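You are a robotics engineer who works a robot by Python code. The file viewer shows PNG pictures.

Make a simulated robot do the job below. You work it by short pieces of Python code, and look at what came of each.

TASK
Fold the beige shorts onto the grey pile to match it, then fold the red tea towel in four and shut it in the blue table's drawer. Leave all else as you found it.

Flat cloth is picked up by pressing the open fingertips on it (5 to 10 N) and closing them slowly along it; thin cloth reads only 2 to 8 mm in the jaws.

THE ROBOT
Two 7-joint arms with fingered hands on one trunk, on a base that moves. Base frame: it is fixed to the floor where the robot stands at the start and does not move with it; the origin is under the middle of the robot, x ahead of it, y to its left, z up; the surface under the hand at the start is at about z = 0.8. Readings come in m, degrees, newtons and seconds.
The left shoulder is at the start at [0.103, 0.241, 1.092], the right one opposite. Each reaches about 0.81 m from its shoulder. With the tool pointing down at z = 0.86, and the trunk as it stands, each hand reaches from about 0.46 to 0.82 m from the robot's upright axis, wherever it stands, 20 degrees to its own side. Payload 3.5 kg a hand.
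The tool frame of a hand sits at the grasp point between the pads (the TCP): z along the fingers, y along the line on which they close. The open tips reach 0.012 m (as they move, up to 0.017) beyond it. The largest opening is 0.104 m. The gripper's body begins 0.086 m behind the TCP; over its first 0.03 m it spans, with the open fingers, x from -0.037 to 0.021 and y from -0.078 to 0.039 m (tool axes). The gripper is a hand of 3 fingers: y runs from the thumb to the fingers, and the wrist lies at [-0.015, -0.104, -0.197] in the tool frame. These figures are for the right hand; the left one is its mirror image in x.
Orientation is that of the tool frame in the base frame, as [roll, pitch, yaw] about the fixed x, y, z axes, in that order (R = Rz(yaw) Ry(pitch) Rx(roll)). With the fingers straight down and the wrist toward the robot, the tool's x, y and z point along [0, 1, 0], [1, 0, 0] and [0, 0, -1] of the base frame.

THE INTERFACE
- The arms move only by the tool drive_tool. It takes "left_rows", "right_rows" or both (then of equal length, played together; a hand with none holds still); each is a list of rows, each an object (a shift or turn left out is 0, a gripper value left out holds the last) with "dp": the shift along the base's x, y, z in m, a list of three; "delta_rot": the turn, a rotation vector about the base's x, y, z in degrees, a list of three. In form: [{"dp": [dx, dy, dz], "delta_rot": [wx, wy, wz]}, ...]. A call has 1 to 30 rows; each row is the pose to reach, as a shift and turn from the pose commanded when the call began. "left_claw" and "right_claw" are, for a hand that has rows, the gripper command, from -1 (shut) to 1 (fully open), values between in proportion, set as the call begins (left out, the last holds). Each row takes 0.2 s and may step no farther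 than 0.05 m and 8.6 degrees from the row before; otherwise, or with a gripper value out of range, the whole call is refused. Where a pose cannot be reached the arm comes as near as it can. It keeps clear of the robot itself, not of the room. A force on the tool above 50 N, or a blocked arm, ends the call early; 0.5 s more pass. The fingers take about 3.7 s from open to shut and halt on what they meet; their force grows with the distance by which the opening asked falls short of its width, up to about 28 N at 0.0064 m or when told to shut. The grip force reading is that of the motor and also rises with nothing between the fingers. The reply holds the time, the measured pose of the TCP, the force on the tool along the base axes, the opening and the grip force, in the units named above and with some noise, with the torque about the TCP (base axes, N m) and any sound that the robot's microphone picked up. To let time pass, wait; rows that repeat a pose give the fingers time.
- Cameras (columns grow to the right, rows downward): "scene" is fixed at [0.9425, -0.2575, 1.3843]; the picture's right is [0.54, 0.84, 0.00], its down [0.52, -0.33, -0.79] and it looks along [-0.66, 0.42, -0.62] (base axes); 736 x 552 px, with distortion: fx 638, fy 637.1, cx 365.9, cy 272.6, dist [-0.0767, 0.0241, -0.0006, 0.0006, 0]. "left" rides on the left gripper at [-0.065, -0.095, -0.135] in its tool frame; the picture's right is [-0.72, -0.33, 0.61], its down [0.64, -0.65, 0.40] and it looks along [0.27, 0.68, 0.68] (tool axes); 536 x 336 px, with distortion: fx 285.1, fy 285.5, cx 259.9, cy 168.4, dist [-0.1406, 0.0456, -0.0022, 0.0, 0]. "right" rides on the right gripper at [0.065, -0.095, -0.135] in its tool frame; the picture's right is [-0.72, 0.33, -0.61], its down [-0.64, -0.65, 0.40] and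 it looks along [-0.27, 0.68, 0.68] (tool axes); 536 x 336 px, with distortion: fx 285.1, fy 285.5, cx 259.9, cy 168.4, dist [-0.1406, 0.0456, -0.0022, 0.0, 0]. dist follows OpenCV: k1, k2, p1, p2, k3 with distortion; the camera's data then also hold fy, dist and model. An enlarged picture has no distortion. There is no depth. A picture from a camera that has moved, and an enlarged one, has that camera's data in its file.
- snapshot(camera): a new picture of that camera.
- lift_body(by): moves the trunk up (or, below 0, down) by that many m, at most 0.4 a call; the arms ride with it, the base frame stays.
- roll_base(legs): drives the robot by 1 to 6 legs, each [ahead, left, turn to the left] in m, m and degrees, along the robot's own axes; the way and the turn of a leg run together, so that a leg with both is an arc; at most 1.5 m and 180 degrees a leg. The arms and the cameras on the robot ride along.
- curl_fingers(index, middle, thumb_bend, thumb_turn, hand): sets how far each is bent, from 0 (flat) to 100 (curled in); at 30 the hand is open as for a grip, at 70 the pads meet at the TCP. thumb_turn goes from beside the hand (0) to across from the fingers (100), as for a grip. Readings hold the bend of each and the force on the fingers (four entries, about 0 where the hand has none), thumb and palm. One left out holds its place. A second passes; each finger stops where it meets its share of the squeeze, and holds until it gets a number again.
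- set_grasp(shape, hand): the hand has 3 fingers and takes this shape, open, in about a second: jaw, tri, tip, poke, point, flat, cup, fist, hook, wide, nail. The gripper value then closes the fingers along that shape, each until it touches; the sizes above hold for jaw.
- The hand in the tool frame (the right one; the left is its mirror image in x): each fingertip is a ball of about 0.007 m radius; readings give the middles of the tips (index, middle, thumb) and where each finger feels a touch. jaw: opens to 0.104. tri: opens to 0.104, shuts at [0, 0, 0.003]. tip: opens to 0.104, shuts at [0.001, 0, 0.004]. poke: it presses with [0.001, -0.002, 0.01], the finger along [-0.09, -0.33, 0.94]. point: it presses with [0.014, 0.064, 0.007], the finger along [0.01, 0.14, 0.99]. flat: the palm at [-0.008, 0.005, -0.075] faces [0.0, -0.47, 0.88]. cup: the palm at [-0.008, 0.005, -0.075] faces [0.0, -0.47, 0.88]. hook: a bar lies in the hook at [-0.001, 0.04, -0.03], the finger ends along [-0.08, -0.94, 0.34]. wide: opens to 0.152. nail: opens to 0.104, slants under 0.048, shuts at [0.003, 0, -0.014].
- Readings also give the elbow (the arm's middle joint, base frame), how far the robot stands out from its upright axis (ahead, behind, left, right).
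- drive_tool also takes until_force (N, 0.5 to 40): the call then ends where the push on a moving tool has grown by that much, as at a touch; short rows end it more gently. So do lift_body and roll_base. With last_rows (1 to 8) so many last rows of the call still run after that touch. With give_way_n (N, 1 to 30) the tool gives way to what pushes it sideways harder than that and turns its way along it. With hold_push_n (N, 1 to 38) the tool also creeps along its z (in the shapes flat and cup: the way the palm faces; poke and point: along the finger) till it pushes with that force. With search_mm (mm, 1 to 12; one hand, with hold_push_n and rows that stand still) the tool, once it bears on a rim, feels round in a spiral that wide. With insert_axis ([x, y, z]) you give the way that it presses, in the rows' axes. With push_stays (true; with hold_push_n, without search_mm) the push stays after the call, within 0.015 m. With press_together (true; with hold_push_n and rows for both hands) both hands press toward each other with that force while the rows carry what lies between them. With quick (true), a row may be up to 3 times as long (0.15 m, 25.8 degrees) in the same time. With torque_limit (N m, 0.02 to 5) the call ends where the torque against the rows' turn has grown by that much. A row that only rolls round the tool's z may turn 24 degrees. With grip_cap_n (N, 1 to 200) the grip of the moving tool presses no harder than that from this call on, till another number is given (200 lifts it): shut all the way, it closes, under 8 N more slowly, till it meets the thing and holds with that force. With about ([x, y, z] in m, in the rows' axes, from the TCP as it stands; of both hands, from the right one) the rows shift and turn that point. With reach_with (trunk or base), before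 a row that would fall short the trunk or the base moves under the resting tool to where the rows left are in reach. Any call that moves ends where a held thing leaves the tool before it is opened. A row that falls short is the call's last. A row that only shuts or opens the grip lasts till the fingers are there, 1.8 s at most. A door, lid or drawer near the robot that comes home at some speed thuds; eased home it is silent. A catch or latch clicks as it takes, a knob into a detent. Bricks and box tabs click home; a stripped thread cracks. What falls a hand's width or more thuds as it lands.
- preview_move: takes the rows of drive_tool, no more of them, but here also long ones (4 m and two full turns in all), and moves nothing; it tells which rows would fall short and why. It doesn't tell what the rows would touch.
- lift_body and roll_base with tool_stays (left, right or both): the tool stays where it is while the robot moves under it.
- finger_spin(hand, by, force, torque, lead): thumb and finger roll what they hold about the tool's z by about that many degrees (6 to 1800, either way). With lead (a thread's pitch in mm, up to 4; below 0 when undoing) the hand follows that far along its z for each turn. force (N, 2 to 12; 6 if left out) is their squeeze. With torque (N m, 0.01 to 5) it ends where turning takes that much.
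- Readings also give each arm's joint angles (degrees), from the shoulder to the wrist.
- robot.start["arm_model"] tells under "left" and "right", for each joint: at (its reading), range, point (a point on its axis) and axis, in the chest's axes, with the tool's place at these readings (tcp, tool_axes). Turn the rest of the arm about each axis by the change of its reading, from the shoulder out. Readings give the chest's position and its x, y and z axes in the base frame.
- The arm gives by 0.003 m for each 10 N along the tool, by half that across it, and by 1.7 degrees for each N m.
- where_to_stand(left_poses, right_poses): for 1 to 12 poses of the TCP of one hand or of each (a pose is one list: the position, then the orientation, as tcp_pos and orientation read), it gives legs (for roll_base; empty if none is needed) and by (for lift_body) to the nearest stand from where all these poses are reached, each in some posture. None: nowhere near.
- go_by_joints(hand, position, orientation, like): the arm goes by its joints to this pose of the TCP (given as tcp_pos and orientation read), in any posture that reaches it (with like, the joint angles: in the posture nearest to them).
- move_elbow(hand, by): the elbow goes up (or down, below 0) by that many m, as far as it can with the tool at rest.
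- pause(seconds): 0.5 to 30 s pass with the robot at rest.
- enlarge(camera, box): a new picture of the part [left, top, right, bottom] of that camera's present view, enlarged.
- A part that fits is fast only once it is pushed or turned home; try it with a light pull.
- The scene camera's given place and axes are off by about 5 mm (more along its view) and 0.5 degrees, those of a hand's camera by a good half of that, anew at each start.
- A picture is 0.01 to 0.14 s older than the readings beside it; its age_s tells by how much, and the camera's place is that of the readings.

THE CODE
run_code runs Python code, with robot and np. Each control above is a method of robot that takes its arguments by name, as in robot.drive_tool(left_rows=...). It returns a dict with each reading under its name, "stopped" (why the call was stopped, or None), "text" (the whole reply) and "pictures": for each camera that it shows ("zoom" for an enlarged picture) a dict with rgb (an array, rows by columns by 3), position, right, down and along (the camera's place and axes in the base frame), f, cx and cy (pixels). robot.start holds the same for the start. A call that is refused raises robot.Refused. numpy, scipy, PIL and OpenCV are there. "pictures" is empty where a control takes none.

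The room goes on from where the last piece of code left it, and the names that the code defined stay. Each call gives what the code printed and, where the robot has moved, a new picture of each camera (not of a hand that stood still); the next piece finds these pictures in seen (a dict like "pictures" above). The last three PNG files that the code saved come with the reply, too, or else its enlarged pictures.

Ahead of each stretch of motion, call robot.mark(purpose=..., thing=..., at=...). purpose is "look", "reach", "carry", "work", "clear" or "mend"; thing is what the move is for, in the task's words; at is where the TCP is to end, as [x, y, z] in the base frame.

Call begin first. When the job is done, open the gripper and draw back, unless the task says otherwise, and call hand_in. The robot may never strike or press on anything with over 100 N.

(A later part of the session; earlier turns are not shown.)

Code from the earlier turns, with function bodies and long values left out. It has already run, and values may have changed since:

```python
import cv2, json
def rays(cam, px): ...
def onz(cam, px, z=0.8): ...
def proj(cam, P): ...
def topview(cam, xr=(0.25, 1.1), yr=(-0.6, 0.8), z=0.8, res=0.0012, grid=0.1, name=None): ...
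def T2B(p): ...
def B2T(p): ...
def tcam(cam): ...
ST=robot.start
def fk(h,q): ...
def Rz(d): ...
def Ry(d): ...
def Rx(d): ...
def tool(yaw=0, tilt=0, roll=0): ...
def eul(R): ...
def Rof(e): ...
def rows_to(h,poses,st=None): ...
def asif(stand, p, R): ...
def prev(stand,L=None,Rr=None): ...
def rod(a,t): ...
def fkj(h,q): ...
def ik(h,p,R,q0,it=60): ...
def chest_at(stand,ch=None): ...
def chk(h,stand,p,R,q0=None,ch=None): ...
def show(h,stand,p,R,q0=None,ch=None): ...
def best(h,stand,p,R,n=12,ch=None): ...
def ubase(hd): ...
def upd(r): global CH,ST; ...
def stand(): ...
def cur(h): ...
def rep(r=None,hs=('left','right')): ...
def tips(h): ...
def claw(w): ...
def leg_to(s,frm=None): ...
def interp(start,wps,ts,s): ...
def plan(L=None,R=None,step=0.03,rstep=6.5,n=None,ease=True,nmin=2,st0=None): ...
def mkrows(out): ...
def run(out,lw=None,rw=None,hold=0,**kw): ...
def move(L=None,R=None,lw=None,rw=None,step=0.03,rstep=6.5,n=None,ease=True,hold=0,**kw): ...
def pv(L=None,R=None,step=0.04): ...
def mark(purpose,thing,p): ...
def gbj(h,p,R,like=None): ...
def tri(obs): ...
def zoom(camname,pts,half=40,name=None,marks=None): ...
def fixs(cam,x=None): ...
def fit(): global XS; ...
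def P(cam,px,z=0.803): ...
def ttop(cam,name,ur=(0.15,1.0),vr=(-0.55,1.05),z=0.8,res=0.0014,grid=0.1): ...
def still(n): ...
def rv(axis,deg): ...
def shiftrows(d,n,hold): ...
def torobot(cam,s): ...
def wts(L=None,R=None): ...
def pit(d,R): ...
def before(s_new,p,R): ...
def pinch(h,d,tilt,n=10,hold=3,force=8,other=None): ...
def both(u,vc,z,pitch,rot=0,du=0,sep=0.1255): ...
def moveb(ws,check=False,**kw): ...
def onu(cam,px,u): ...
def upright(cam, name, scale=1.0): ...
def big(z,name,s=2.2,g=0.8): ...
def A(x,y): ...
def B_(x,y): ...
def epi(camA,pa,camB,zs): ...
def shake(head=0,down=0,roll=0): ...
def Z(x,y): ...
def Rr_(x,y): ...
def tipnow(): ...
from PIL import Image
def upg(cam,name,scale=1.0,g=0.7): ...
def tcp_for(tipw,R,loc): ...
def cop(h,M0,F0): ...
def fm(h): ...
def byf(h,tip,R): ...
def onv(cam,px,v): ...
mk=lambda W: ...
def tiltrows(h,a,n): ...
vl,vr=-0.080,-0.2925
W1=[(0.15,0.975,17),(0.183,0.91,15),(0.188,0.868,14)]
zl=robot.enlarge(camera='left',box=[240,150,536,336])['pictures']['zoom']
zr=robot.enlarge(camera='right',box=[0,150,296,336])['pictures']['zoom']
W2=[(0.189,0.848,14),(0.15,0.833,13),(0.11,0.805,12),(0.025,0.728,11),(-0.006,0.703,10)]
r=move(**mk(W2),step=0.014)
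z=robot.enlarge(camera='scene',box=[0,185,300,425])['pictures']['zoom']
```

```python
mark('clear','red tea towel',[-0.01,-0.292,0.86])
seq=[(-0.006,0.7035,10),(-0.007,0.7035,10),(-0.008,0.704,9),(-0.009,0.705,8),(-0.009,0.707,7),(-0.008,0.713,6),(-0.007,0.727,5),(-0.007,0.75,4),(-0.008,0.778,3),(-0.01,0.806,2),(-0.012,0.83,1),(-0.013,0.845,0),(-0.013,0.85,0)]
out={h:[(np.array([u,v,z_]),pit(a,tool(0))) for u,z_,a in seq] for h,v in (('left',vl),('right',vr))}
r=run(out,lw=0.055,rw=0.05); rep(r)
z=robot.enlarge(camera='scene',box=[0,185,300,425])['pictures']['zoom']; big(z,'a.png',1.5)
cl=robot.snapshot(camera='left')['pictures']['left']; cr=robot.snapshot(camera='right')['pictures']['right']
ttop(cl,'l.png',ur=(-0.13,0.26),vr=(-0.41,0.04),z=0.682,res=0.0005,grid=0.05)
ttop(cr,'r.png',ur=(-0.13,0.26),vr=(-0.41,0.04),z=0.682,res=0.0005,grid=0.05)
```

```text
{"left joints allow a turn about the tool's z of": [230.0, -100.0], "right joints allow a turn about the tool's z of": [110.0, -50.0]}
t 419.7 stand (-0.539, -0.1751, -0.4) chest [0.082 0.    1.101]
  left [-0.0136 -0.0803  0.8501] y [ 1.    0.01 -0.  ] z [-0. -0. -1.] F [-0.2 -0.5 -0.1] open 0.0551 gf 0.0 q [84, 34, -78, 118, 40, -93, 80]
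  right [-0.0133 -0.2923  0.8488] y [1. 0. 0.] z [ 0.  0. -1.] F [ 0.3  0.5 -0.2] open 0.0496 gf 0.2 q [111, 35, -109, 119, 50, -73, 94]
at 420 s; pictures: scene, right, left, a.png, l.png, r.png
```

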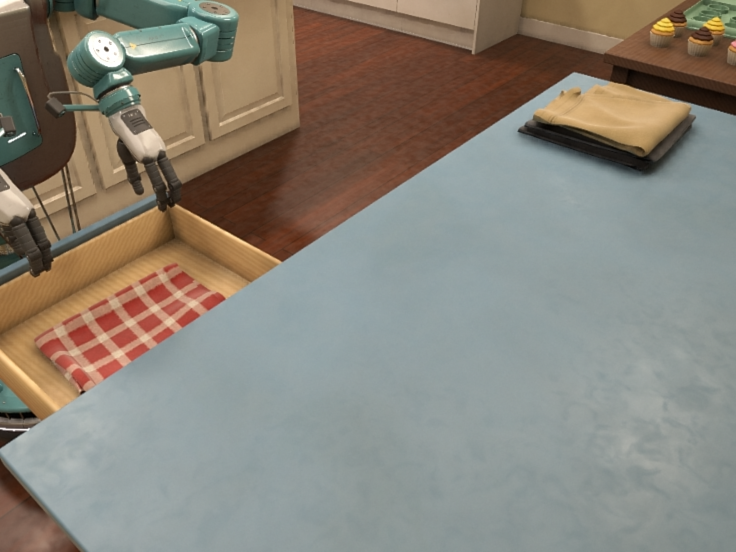

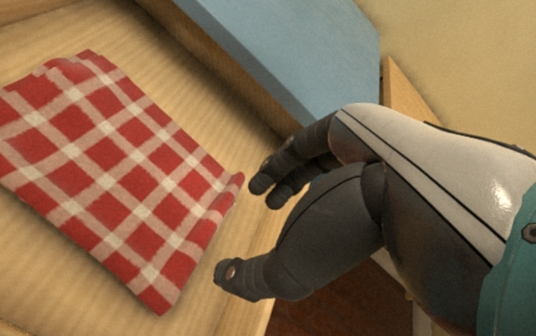

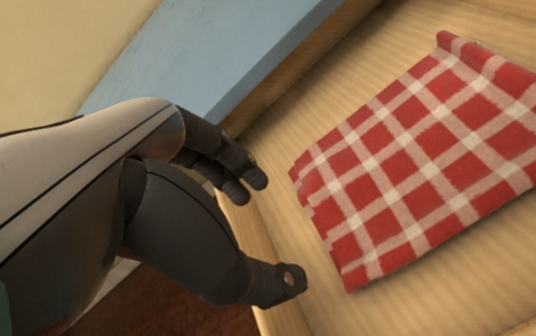

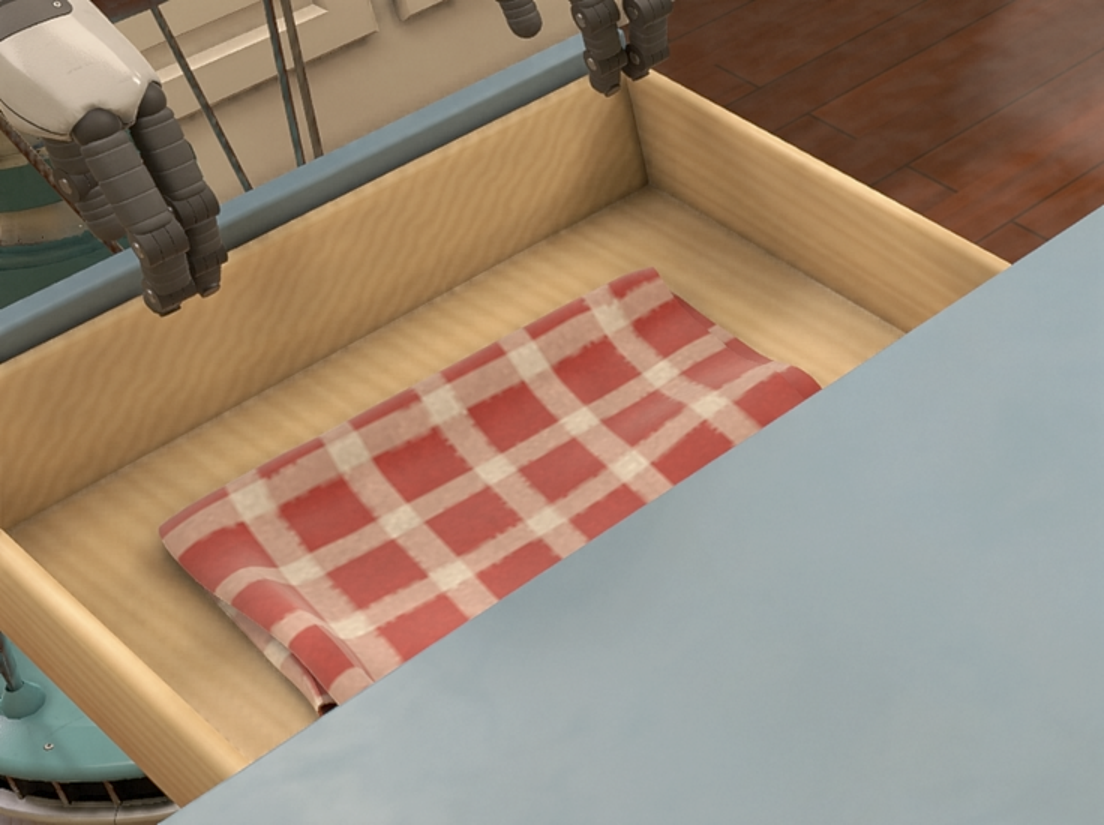

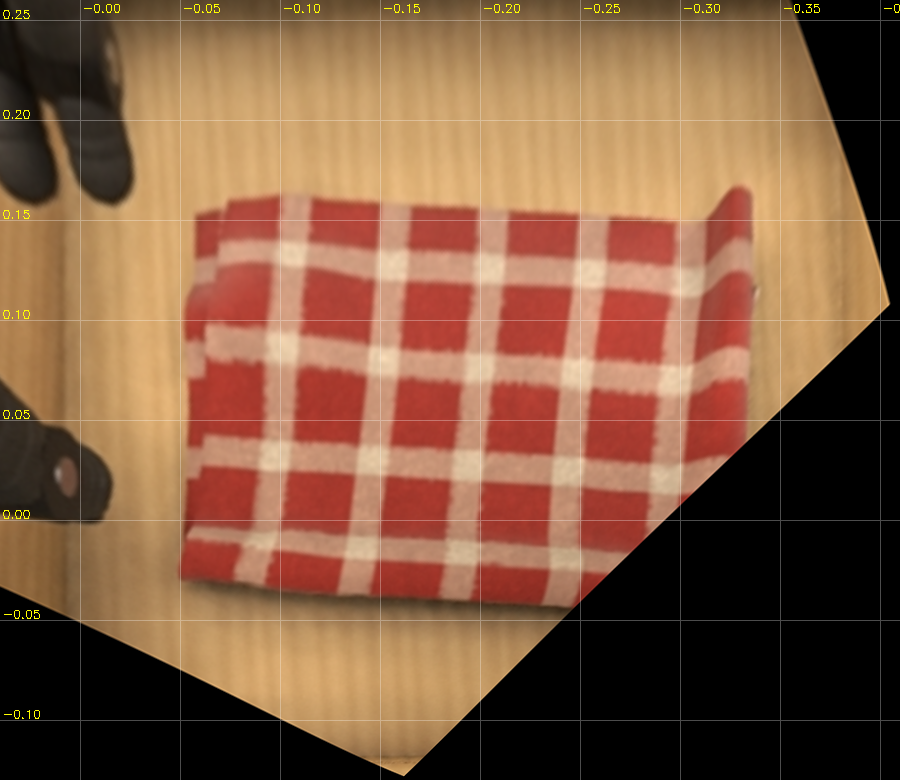

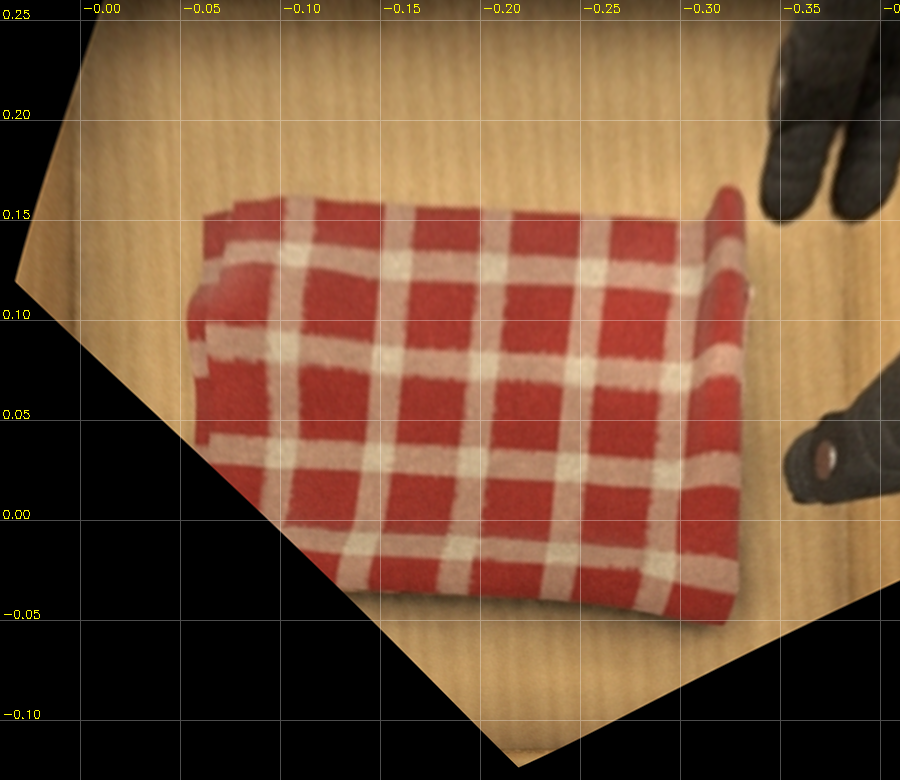

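```python
z=zoom('scene',[[0.06,-0.33,0.69]],half=62); big(z,'a.png',1.6)
zl=zoom('left',[[0.11,-0.32,0.69]],half=50); upg(zl,'l.png',1.8,0.85)
zr=zoom('right',[[0.11,-0.06,0.69]],half=60); upg(zr,'r.png',1.8,0.85)
```

```text
at 420 s; pictures: a.png, l.png, r.png
```

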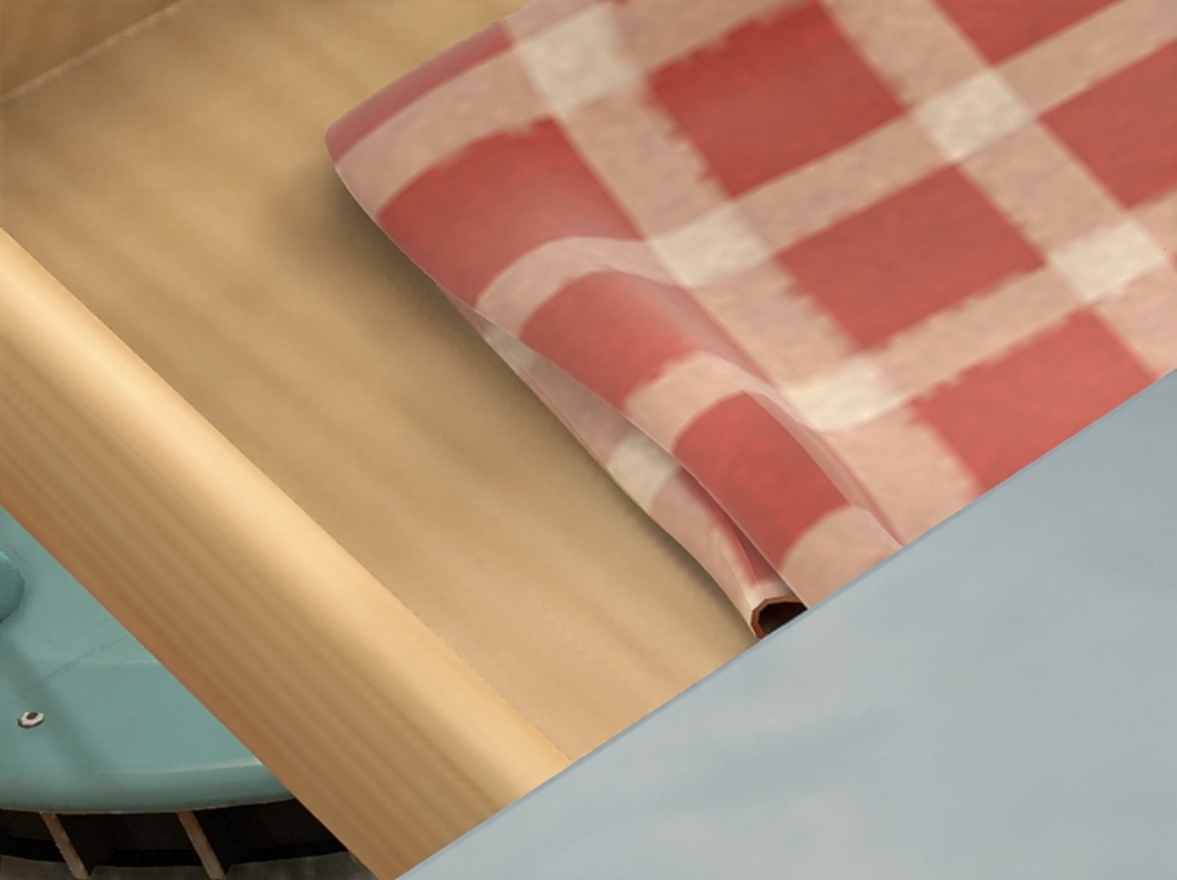

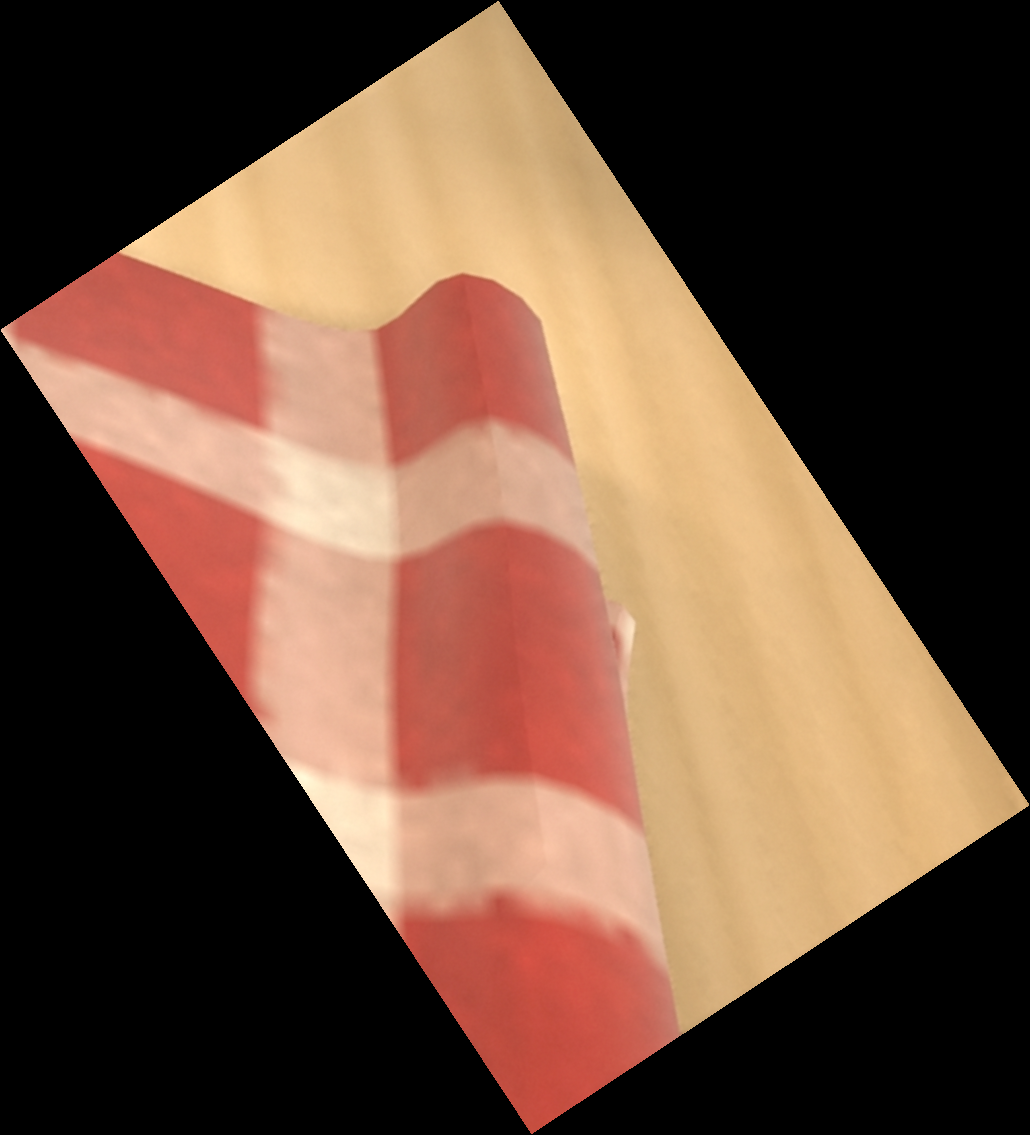

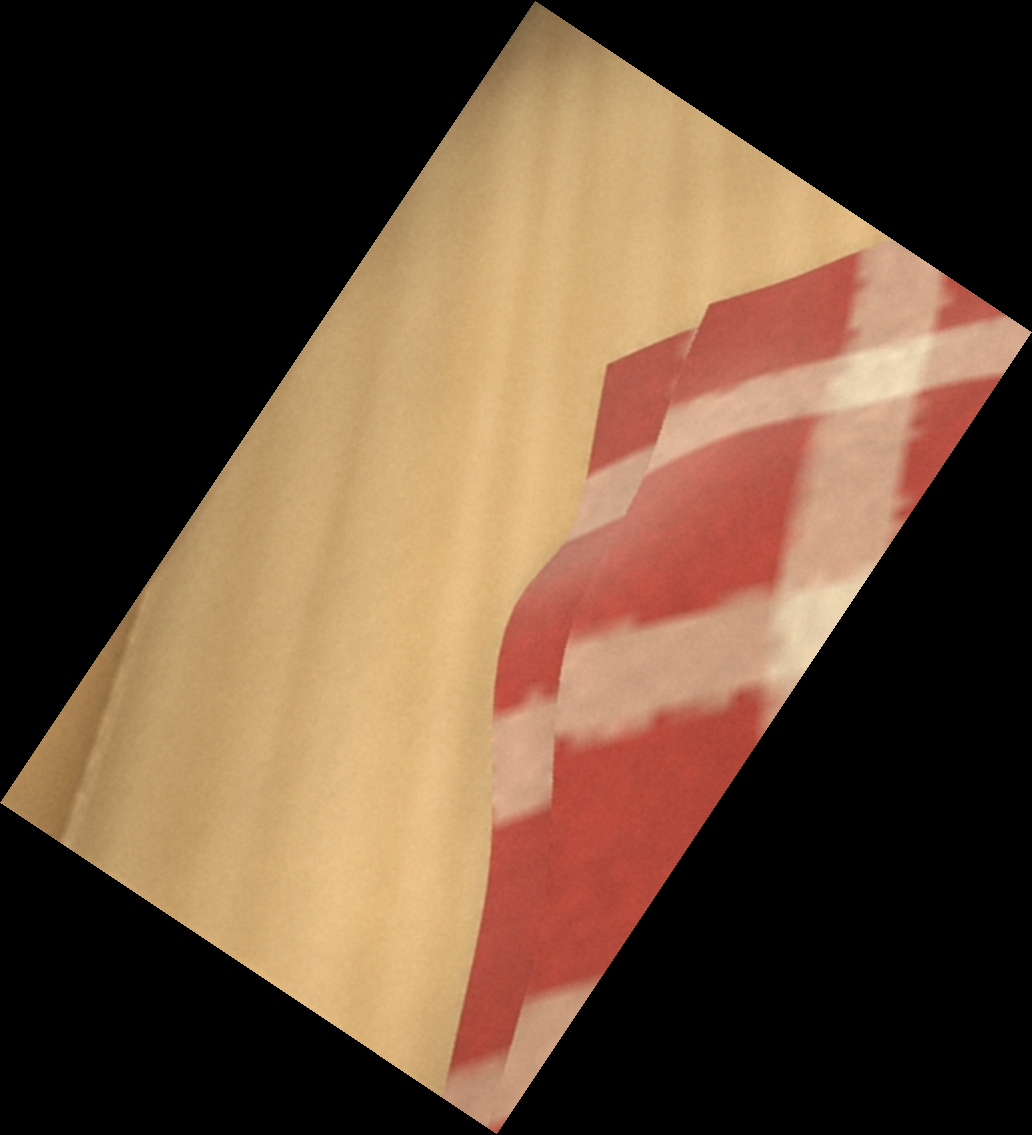

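```python
Rh=pit(52,tool(0))
for s_ in [(-0.56,0.08,0),(-0.54,0.05,0),(-0.58,0.02,0)]:
    W=[before(s_,*x) for x in [([-0.16,-0.16,0.85],pit(25,tool(0))),([-0.222,-0.19,0.775],pit(48,tool(0))),([-0.205,-0.192,0.737],Rh),([-0.171,-0.192,0.709],Rh),([0.207,-0.188,0.708],Rh)]]
    print(s_); pv(R=W)
    q=np.array(ST['right_joint angles'])
    for p,R in W: q=show('right',stand(),p,R,q)
```

```text
(-0.56, 0.08, 0)
22 right hand would fall short: row 3, 4, 5, 6, 7, 8, 9, 10, 11, 12 (row 3: joint 4 at its end (1 is at the shoulder); short by 0.007 m and 1.0 degrees; another posture of the arm reaches the last pose; with reach_with the robot looks for a place from which the rows are in reach)
r (-0.539, -0.1751, -0.4) [-0.14 -0.42  0.85] err 0.141 mg 0 [ 59.  81. -89. 144. -15. -80.  92.] elb [-0.39 -0.71  1.05] wr [-0.27 -0.48  0.94]
r (-0.539, -0.1751, -0.4) [-0.2  -0.45  0.78] err 0.000 mg 8 [  5.  72. -76. 136. -83. -82. 116.] elb [-0.45 -0.7   0.98] wr [-0.42 -0.46  0.83]
r (-0.539, -0.1751, -0.4) [-0.19 -0.45  0.74] err 0.000 mg 21 [ -4.  64. -63. 123. -89. -75. 122.] elb [-0.48 -0.68  0.94] wr [-0.41 -0.46  0.78]
r (-0.539, -0.1751, -0.4) [-0.15 -0.45  0.71] err 0.000 mg 28 [ -3.  58. -56. 116. -88. -67. 124.] elb [-0.48 -0.66  0.92] wr [-0.37 -0.46  0.75]
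r (-0.539, -0.1751, -0.4) [ 0.23 -0.45  0.71] err 0.000 mg 17 [ 59.  20. -68.  36. -90. -33. 155.] elb [-0.23 -0.5   0.9 ] wr [ 0.01 -0.46  0.75]
(-0.54, 0.05, 0)
22 right hand would fall short: row 3, 4, 5, 6, 7, 8, 9, 10, 11, 12, 13 (row 3: joint 4 at its end (1 is at the shoulder); short by 0.015 m and 2.0 degrees; another posture of the arm reaches the last pose; with reach_with the robot looks for a place from which the rows are in reach)
r (-0.539, -0.1751, -0.4) [-0.16 -0.39  0.85] err 0.165 mg 0 [ 54.  73. -89. 144. -20. -92.  89.] elb [-0.37 -0.7   1.01] wr [-0.28 -0.45  0.92]
r (-0.539, -0.1751, -0.4) [-0.22 -0.42  0.78] err 0.000 mg 7 [ -1.  66. -74. 137. -87. -82. 110.] elb [-0.47 -0.68  0.95] wr [-0.44 -0.43  0.83]
r (-0.539, -0.1751, -0.4) [-0.21 -0.42  0.74] err 0.000 mg 19 [ -8.  59. -62. 125. -93. -75. 117.] elb [-0.49 -0.66  0.92] wr [-0.43 -0.43  0.78]
r (-0.539, -0.1751, -0.4) [-0.17 -0.42  0.71] err 0.000 mg 27 [ -6.  53. -57. 117. -91. -68. 120.] elb [-0.49 -0.64  0.9 ] wr [-0.39 -0.43  0.75]
r (-0.539, -0.1751, -0.4) [ 0.21 -0.42  0.71] err 0.000 mg 34 [ 51.  21. -57.  49. -86. -32. 138.] elb [-0.25 -0.5   0.88] wr [-0.01 -0.43  0.75]
(-0.58, 0.02, 0)
21 right hand would fall short: row 4, 5, 6, 7, 8, 9, 10 (row 4: joint 4 at its end (1 is at the shoulder); short by 0.031 m and 6.0 degrees; another posture of the arm reaches the last pose; with reach_with the robot looks for a place from which the rows are in reach)
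r (-0.539, -0.1751, -0.4) [-0.12 -0.36  0.85] err 0.084 mg 0 [ 60.  58. -85. 144. -11. -97.  86.] elb [-0.3  -0.66  0.97] wr [-0.26 -0.38  0.95]
r (-0.539, -0.1751, -0.4) [-0.18 -0.39  0.78] err 0.000 mg 8 [  6.  59. -72. 136. -79. -78. 102.] elb [-0.46 -0.66  0.92] wr [-0.4  -0.4   0.83]
r (-0.539, -0.1751, -0.4) [-0.17 -0.39  0.74] err 0.000 mg 20 [ -2.  52. -60. 124. -87. -70. 110.] elb [-0.48 -0.64  0.89] wr [-0.39 -0.4   0.78]
r (-0.539, -0.1751, -0.4) [-0.13 -0.39  0.71] err 0.000 mg 29 [ -1.  46. -55. 115. -87. -63. 113.] elb [-0.48 -0.62  0.87] wr [-0.35 -0.4   0.75]
r (-0.539, -0.1751, -0.4) [ 0.25 -0.39  0.71] err 0.001 mg 5 [ 65.   3. -76.  11. -93. -35. 167.] elb [-0.2  -0.41  0.92] wr [ 0.03 -0.4   0.75]
at 420 s; pictures: scene
```

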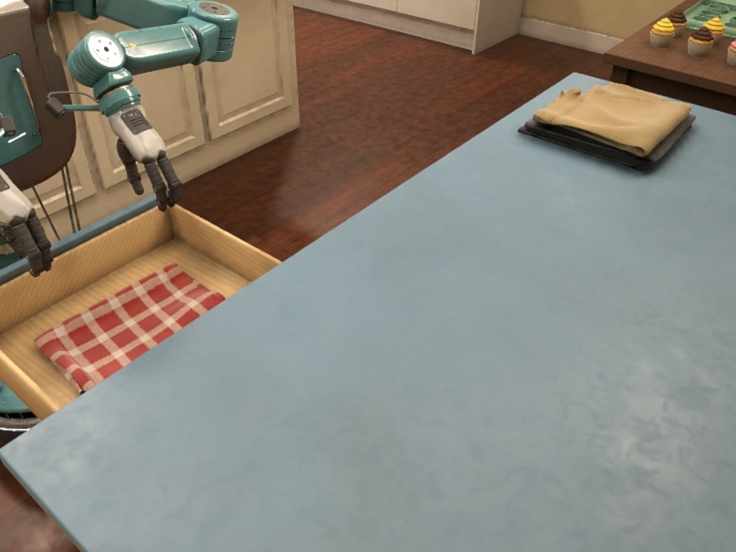

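```python
for s_ in [(-0.55,0.10,0),(-0.545,0.14,0)]:
    W=[before(s_,*x) for x in [([-0.01,-0.14,0.835],pit(22,tool(0))),([-0.085,-0.225,0.815],pit(48,tool(0))),([-0.20,-0.215,0.795],pit(54,tool(0))),([-0.207,-0.194,0.738],Rh),([-0.171,-0.192,0.709],Rh),([0.207,-0.188,0.708],Rh)]]
    print(s_); pv(R=W)
    q=np.array(ST['right_joint angles'])
    for p,R in W: q=show('right',stand(),p,R,q)
```

```text
(-0.55, 0.1, 0)
25 every row is in reach
r (-0.539, -0.1751, -0.4) [-0.   -0.42  0.84] err 0.000 mg 13 [ 76.  64. -86. 131.   8. -67.  85.] elb [-0.3  -0.68  1.03] wr [-0.17 -0.43  0.98]
r (-0.539, -0.1751, -0.4) [-0.08 -0.5   0.82] err 0.000 mg 12 [ 34.  82. -77. 132. -59. -65. 122.] elb [-0.41 -0.71  1.03] wr [-0.29 -0.52  0.87]
r (-0.539, -0.1751, -0.4) [-0.19 -0.49  0.8 ] err 0.000 mg 11 [  2.  80. -72. 133. -87. -84. 127.] elb [-0.45 -0.71  1.02] wr [-0.41 -0.51  0.83]
r (-0.539, -0.1751, -0.4) [-0.2  -0.47  0.74] err 0.000 mg 21 [ -7.  68. -62. 123. -90. -77. 127.] elb [-0.48 -0.69  0.96] wr [-0.42 -0.49  0.78]
r (-0.539, -0.1751, -0.4) [-0.16 -0.47  0.71] err 0.000 mg 29 [ -5.  61. -56. 115. -89. -69. 128.] elb [-0.48 -0.67  0.93] wr [-0.38 -0.48  0.75]
r (-0.539, -0.1751, -0.4) [ 0.22 -0.47  0.71] err 0.000 mg 18 [ 57.  25. -67.  41. -90. -32. 154.] elb [-0.24 -0.52  0.9 ] wr [-0.   -0.48  0.75]
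(-0.545, 0.14, 0)
26 every row is in reach
r (-0.539, -0.1751, -0.4) [-0.01 -0.46  0.84] err 0.000 mg 13 [ 75.  72. -86. 131.   8. -59.  84.] elb [-0.33 -0.69  1.04] wr [-0.18 -0.47  0.98]
r (-0.539, -0.1751, -0.4) [-0.08 -0.54  0.82] err 0.000 mg 15 [ 36.  88. -80. 129. -64. -62. 132.] elb [-0.42 -0.72  1.06] wr [-0.3  -0.56  0.87]
r (-0.539, -0.1751, -0.4) [-0.2  -0.53  0.8 ] err 0.000 mg 15 [  6.  86. -77. 129. -88. -86. 137.] elb [-0.44 -0.72  1.05] wr [-0.42 -0.55  0.83]
r (-0.539, -0.1751, -0.4) [-0.2  -0.51  0.74] err 0.000 mg 23 [ -5.  74. -66. 121. -90. -81. 135.] elb [-0.46 -0.7   0.99] wr [-0.42 -0.53  0.78]
r (-0.539, -0.1751, -0.4) [-0.17 -0.51  0.71] err 0.000 mg 31 [ -4.  68. -58. 113. -90. -72. 136.] elb [-0.47 -0.69  0.96] wr [-0.39 -0.52  0.75]
r (-0.539, -0.1751, -0.4) [ 0.21 -0.51  0.71] err 0.000 mg 9 [ 59.  29. -73.  40. -91. -34. 163.] elb [-0.24 -0.54  0.91] wr [-0.01 -0.52  0.75]
at 420 s; pictures: scene
```

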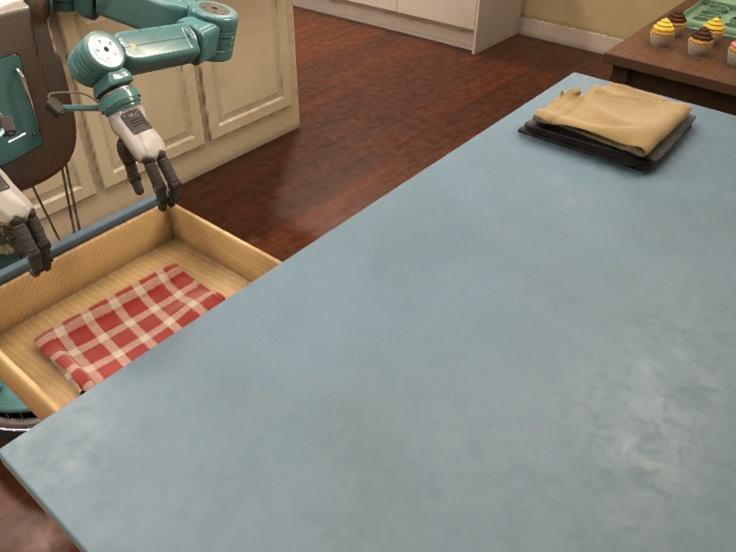

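```python
mark('reach',"blue table's drawer",[-0.171,-0.192,0.709])
r=upd(robot.roll_base(legs=[leg_to((-0.54,0.10,0))])); print(stand())
W=[([-0.01,-0.14,0.84],pit(22,tool(0))),([-0.085,-0.225,0.822],pit(48,tool(0))),([-0.20,-0.215,0.802],pit(54,tool(0))),([-0.209,-0.193,0.739],Rh)]
pv(R=W)
r=move(R=W,rw=0.036,step=0.028); rep(r,['right'])
cr=robot.snapshot(camera='right')['pictures']['right']; H2=cr
im=cr['rgb'].copy()
for m in proj(cr,T2B(np.array([[-0.1735,-0.123,0.711],[-0.171,-0.268,0.7105]]))): cv2.drawMarker(im,(int(round(m[0])),int(round(m[1]))),(0,255,0),cv2.MARKER_CROSS,6,1)
Image.fromarray(im).resize((1340,840),Image.BICUBIC).save('a.png')
```

```text
(-0.5434, 0.0935, -0.2)
14 every row is in reach
{"right joints allow a turn about the tool's z of": [110.0, -100.0]}
t 426.3 stand (-0.5433, 0.094, -0.2) chest [0.087 0.001 1.102]
  right [-0.2097 -0.1931  0.7388] y [ 0.62 -0.    0.79] z [ 0.79  0.   -0.62] F [ 2.5 -2.   1.1] open 0.0348 gf 0.2 q [39, 67, -119, 124, -83, -98, 126]
at 426 s; pictures: scene, right, left, a.png
```

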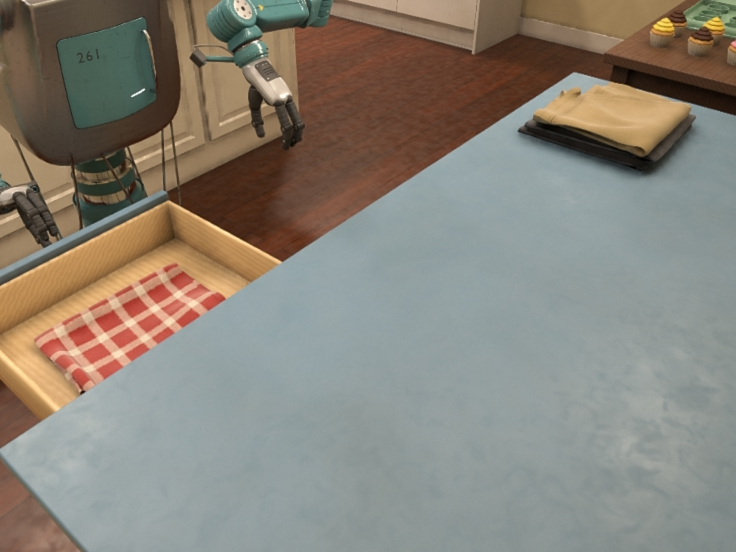

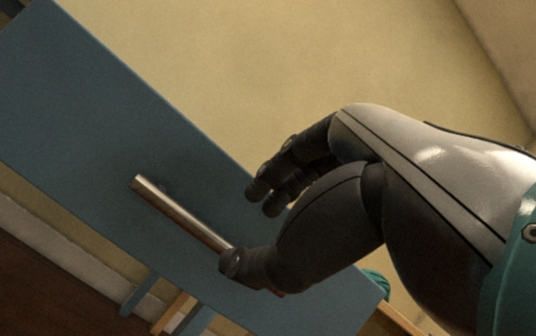

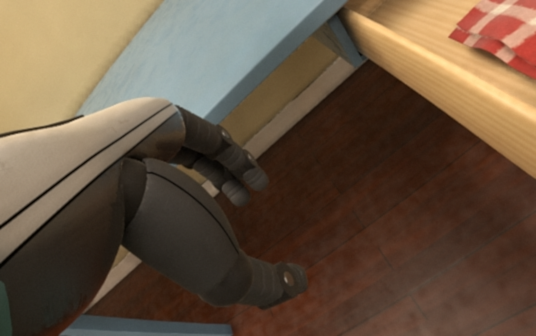

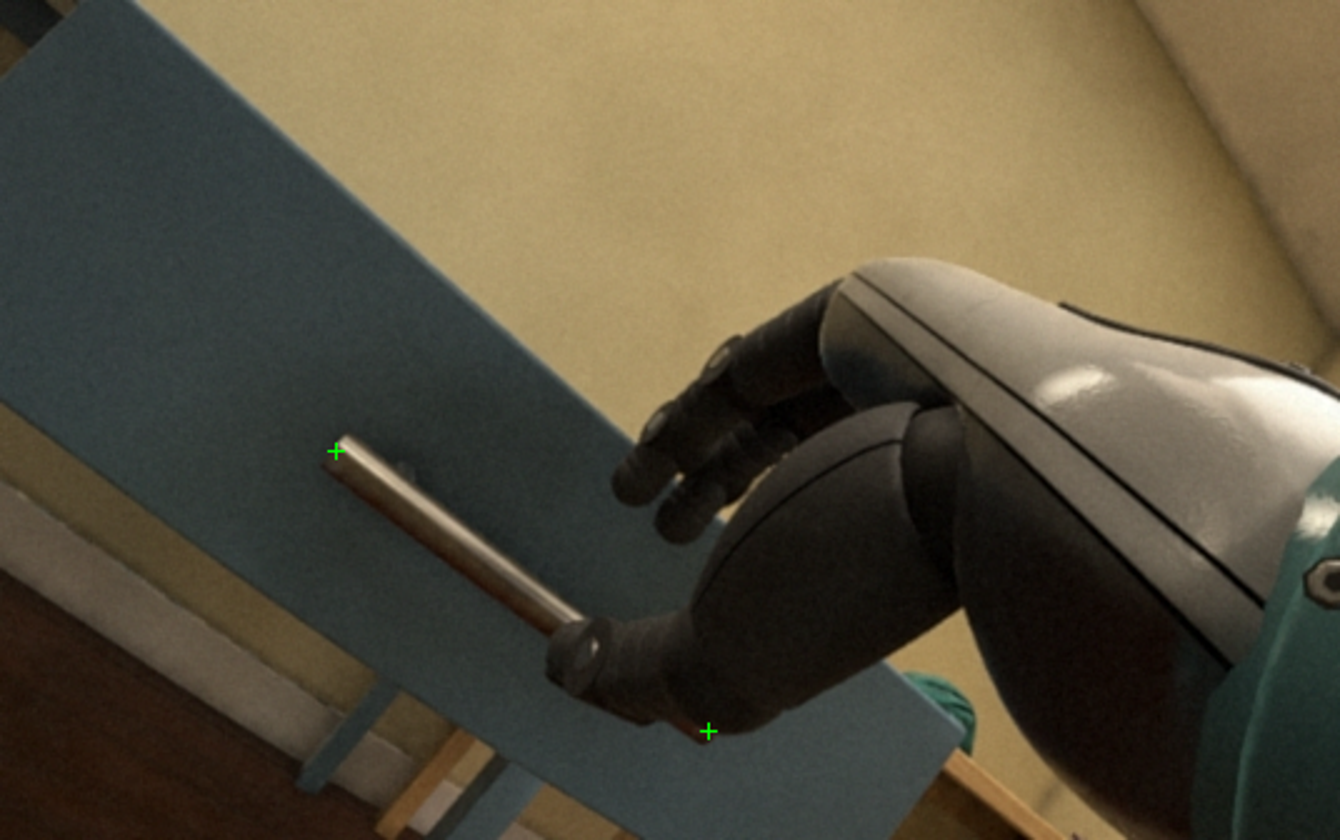

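```python
r=move(R=[([-0.171,-0.1915,0.709],Rh)],step=0.014)
r=upd(robot.drive_tool(right_rows=still(2),right_claw=-1)); rep(r,['right']); print(tips('right'))
mark('work',"blue table's drawer",[0.207,-0.188,0.708])
vv=np.r_[0.3,0.55,0.8,np.ones(17),0.8,0.55,0.35]; ds=np.cumsum(vv)/vv.sum()*0.34
r=upd(robot.drive_tool(right_rows=[{'dp':T2B([d,0.011*d,0]).tolist()} for d in ds],give_way_n=10)); rep(r,['right']); print(tips('right'))
```

```text
{'left_mean force': [-0.05, -0.03, 0.26], 'right_mean force': [2.98, -0.25, 0.41], 'right_touch': [[0.005, 0.0019, -0.0032], [-0.0082, -0.0004, -0.0026], [0.0014, -0.0051, -0.0054]], "right joints allow a turn about the tool's z of": [180.0, -100.0]}
t 430.0 stand (-0.5433, 0.094, -0.2) chest [0.087 0.001 1.102]
  right [-0.1698 -0.1919  0.7057] y [0.62 0.   0.79] z [ 0.79  0.   -0.62] F [ 3.9 -1.4 -3.3] open 0.0022 gf 27.9 q [41, 62, -115, 115, -78, -94, 130]
[[-0.1663 -0.1863  0.7063]
 [-0.1683 -0.202   0.7035]
 [-0.1724 -0.193   0.7003]]
STOPPED stopped in row 4 (right hand): the held thing left the tool; the commanded pose is now the measured one
{'right_touch': [[0.0063, 0.0086, -0.0123], None, None], "right joints allow a turn about the tool's z of": [180.0, -100.0], 'stopped in row 4 (right hand)': 'the held thing left the tool; the commanded pose is now the measured one'}
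t 431.3 stand (-0.5411, 0.0953, -0.1) chest [ 0.085 -0.001  1.102]
  right [-0.1495 -0.1923  0.7034] y [ 0.61 -0.    0.79] z [ 0.79  0.   -0.61] F [ 9.1 -2.7  0. ] open 0.0 gf 28.4 q [42, 61, -112, 113, -76, -92, 131]
[[-0.1463 -0.1864  0.7035]
 [-0.1503 -0.2003  0.7001]
 [-0.1514 -0.1913  0.6982]]
at 431 s; pictures: scene, right
```

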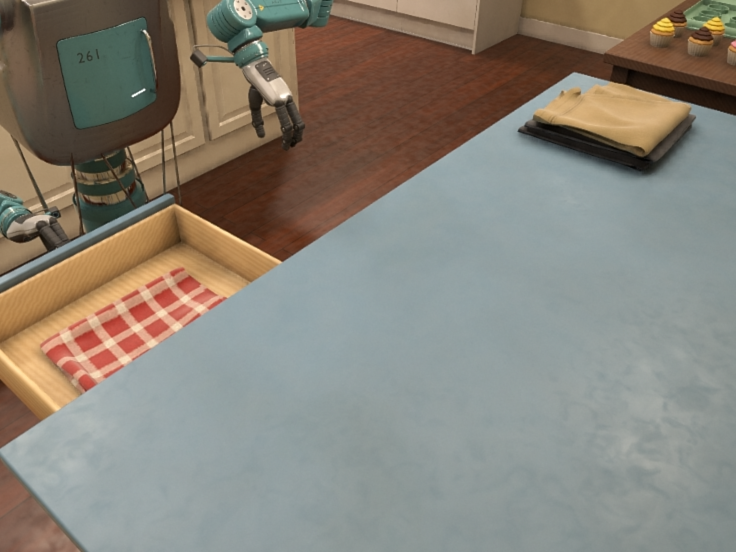

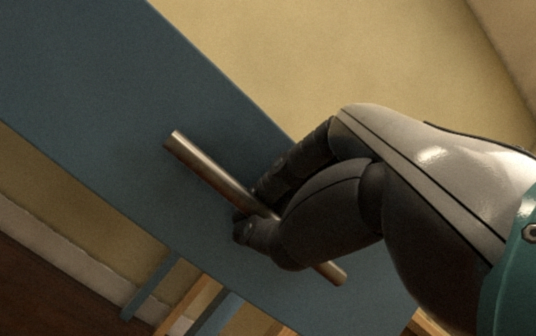

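```python
vv=np.r_[0.25,0.45,0.7,np.ones(16),0.8,0.55,0.35]; ds=np.cumsum(vv)/vv.sum()*0.318
r=upd(robot.drive_tool(right_rows=[{'dp':T2B([d,0.011*d,0]).tolist()} for d in ds],give_way_n=10)); rep(r,['right']); print(tips('right'))
```

```text
{'right_touch': [None, None, [0.0016, -0.011, -0.0276]], "right joints allow a turn about the tool's z of": [290.0, -120.0]}
t 436.1 stand (-0.5413, 0.0952, -0.1) chest [ 0.084 -0.     1.102]
  right [ 0.1605 -0.1878  0.6995] y [0.61 0.   0.79] z [ 0.79  0.   -0.61] F [-7.9 -2.8  0.4] open 0.0 gf 28.3 q [61, 36, -93, 62, -63, -50, 145]
[[ 0.1618 -0.1829  0.6981]
 [ 0.1585 -0.1973  0.6953]
 [ 0.1579 -0.1876  0.6925]]
at 436 s; pictures: scene, right
```

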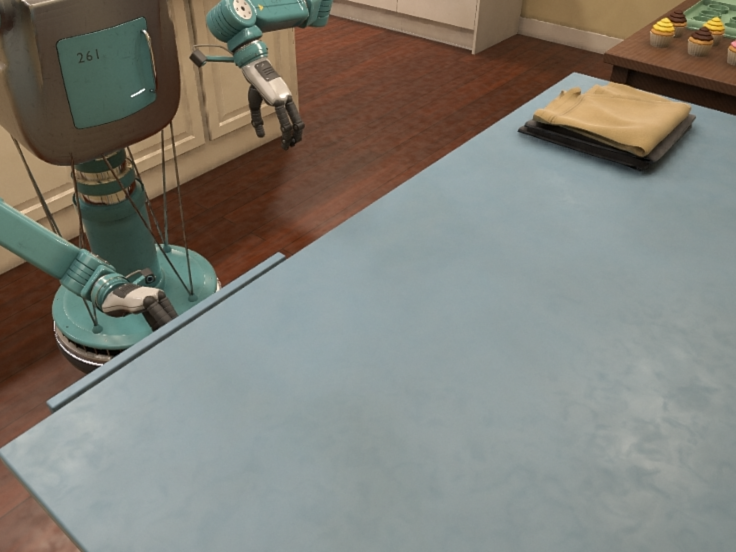

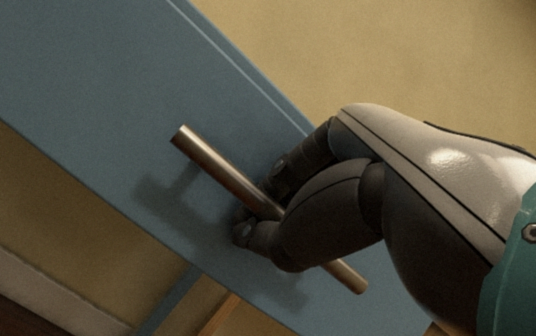

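```python
rep(None,['right'])
sc_=robot.snapshot(camera='scene')['pictures']['scene']
print(P(sc_,np.array([[279,253],[47,403]]),0.768))
rows=[{'dp':T2B([d,0.011*d,0]).tolist()} for d in np.linspace(0.008,0.08,10)]
print(robot.preview_move(right_rows=rows)['text'][:400])
Image.fromarray(sc_['rgb']).save('a.png')
```

```text
t 436.1 stand (-0.5413, 0.0952, -0.1) chest [ 0.084 -0.     1.102]
  right [ 0.1605 -0.1878  0.6995] y [0.61 0.   0.79] z [ 0.79  0.   -0.61] F [-7.9 -2.8  0.4] open 0.0 gf 28.3 q [61, 36, -93, 62, -63, -50, 145]
[[ 0.1697  0.0165  0.768 ]
 [ 0.1735 -0.3968  0.768 ]]
right hand would fall short: row 10 (row 10: joint 7 at its end (1 is at the shoulder); short by 0.006 m and 0.0 degrees; the last pose is in reach with the trunk moved by -0.05 m; with reach_with the robot looks for a place from which the rows are in reach)
right fingertips at the last pose, as now bent (base frame): [[0.29, -0.095, 0.7], [0.291, -0.11, 0.698], [0.287, -0.101, 0.695]]
at 436 s; pictures: scene, a.png
```

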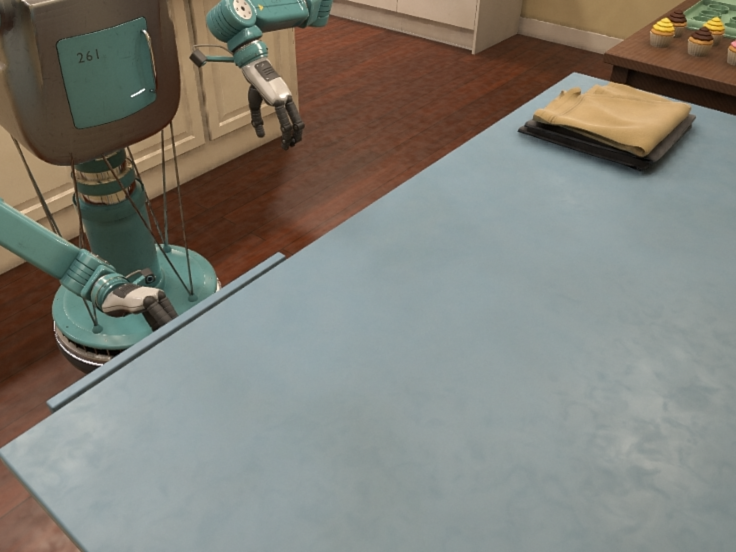

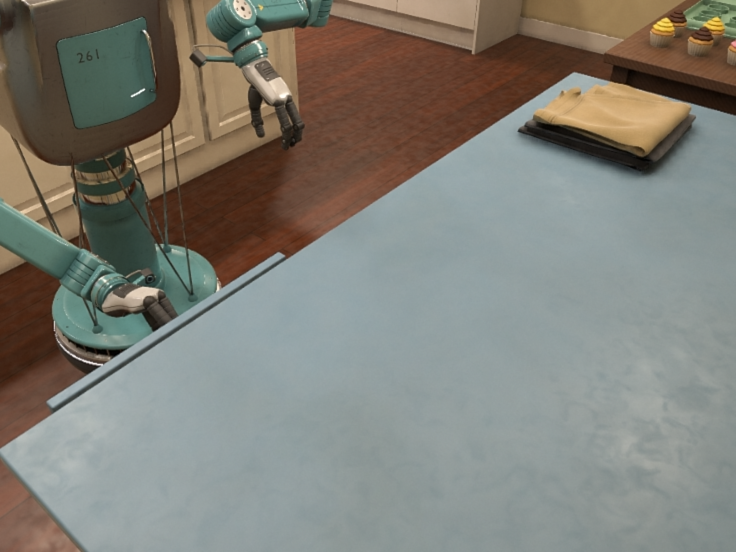

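```python
mark('work',"blue table's drawer",[0.226,-0.187,0.70])
rows=[{'dp':T2B([d,0.011*d,0]).tolist()} for d in np.linspace(0.0074,0.074,10)]
r=upd(robot.drive_tool(right_rows=rows,give_way_n=10,until_force=9)); rep(r,['right']); print(tips('right'))
print('\n'.join(l for l in r['text'].split('\n') if not l.startswith('left_') and not l.startswith('right_')))
cr=robot.snapshot(camera='right')['pictures']['right']; big(cr,'a.png',2.4,0.7)
```

```text
STOPPED stopped in row 10 (right hand): the force on the tool changed by as much as was asked; the commanded pose now lies on the row's line, as far along as the tool got
{'right_touch': [None, None, [0.0011, -0.0112, -0.028]], "right joints allow a turn about the tool's z of": [100.0, -20.0], 'heard': 'thud', 'stopped in row 10 (right hand)': "the force on the tool changed by as much as was asked; the commanded pose now lies on the row's line, as far along as the tool got"}
t 439.5 stand (-0.5411, 0.0953, -0.1) chest [ 0.084 -0.001  1.102]
  right [ 0.2251 -0.1869  0.6991] y [0.61 0.   0.79] z [ 0.79  0.   -0.61] F [ 0.2 -2.7  0.7] open 0.0 gf 28.4 q [65, 20, -95, 30, -74, -41, 165]
[[ 0.2264 -0.1819  0.6977]
 [ 0.2229 -0.1952  0.6953]
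 [ 0.2224 -0.1863  0.6925]]
t: 439.5
right joints allow a turn about the tool's z of: [100.0, -20.0]
trunk travel left (down, up): [-0.196, 0.558]
robot x, y, heading: [-0.5438, -0.0785, 18.1]
stands out: [0.78, 0.24, 0.45, 0.38]
chest position: [-0.4635, -0.0529, 1.1018]
chest axes: [[0.9269, 0.2998, -0.2257], [-0.3077, 0.9515, 0.0003], [0.2149, 0.0692, 0.9742]]
heard: thud
stopped in row 10 (right hand): the force on the tool changed by as much as was asked; the commanded pose now lies on the row's line, as far along as the tool got
at 440 s; pictures: scene, right, a.png
```

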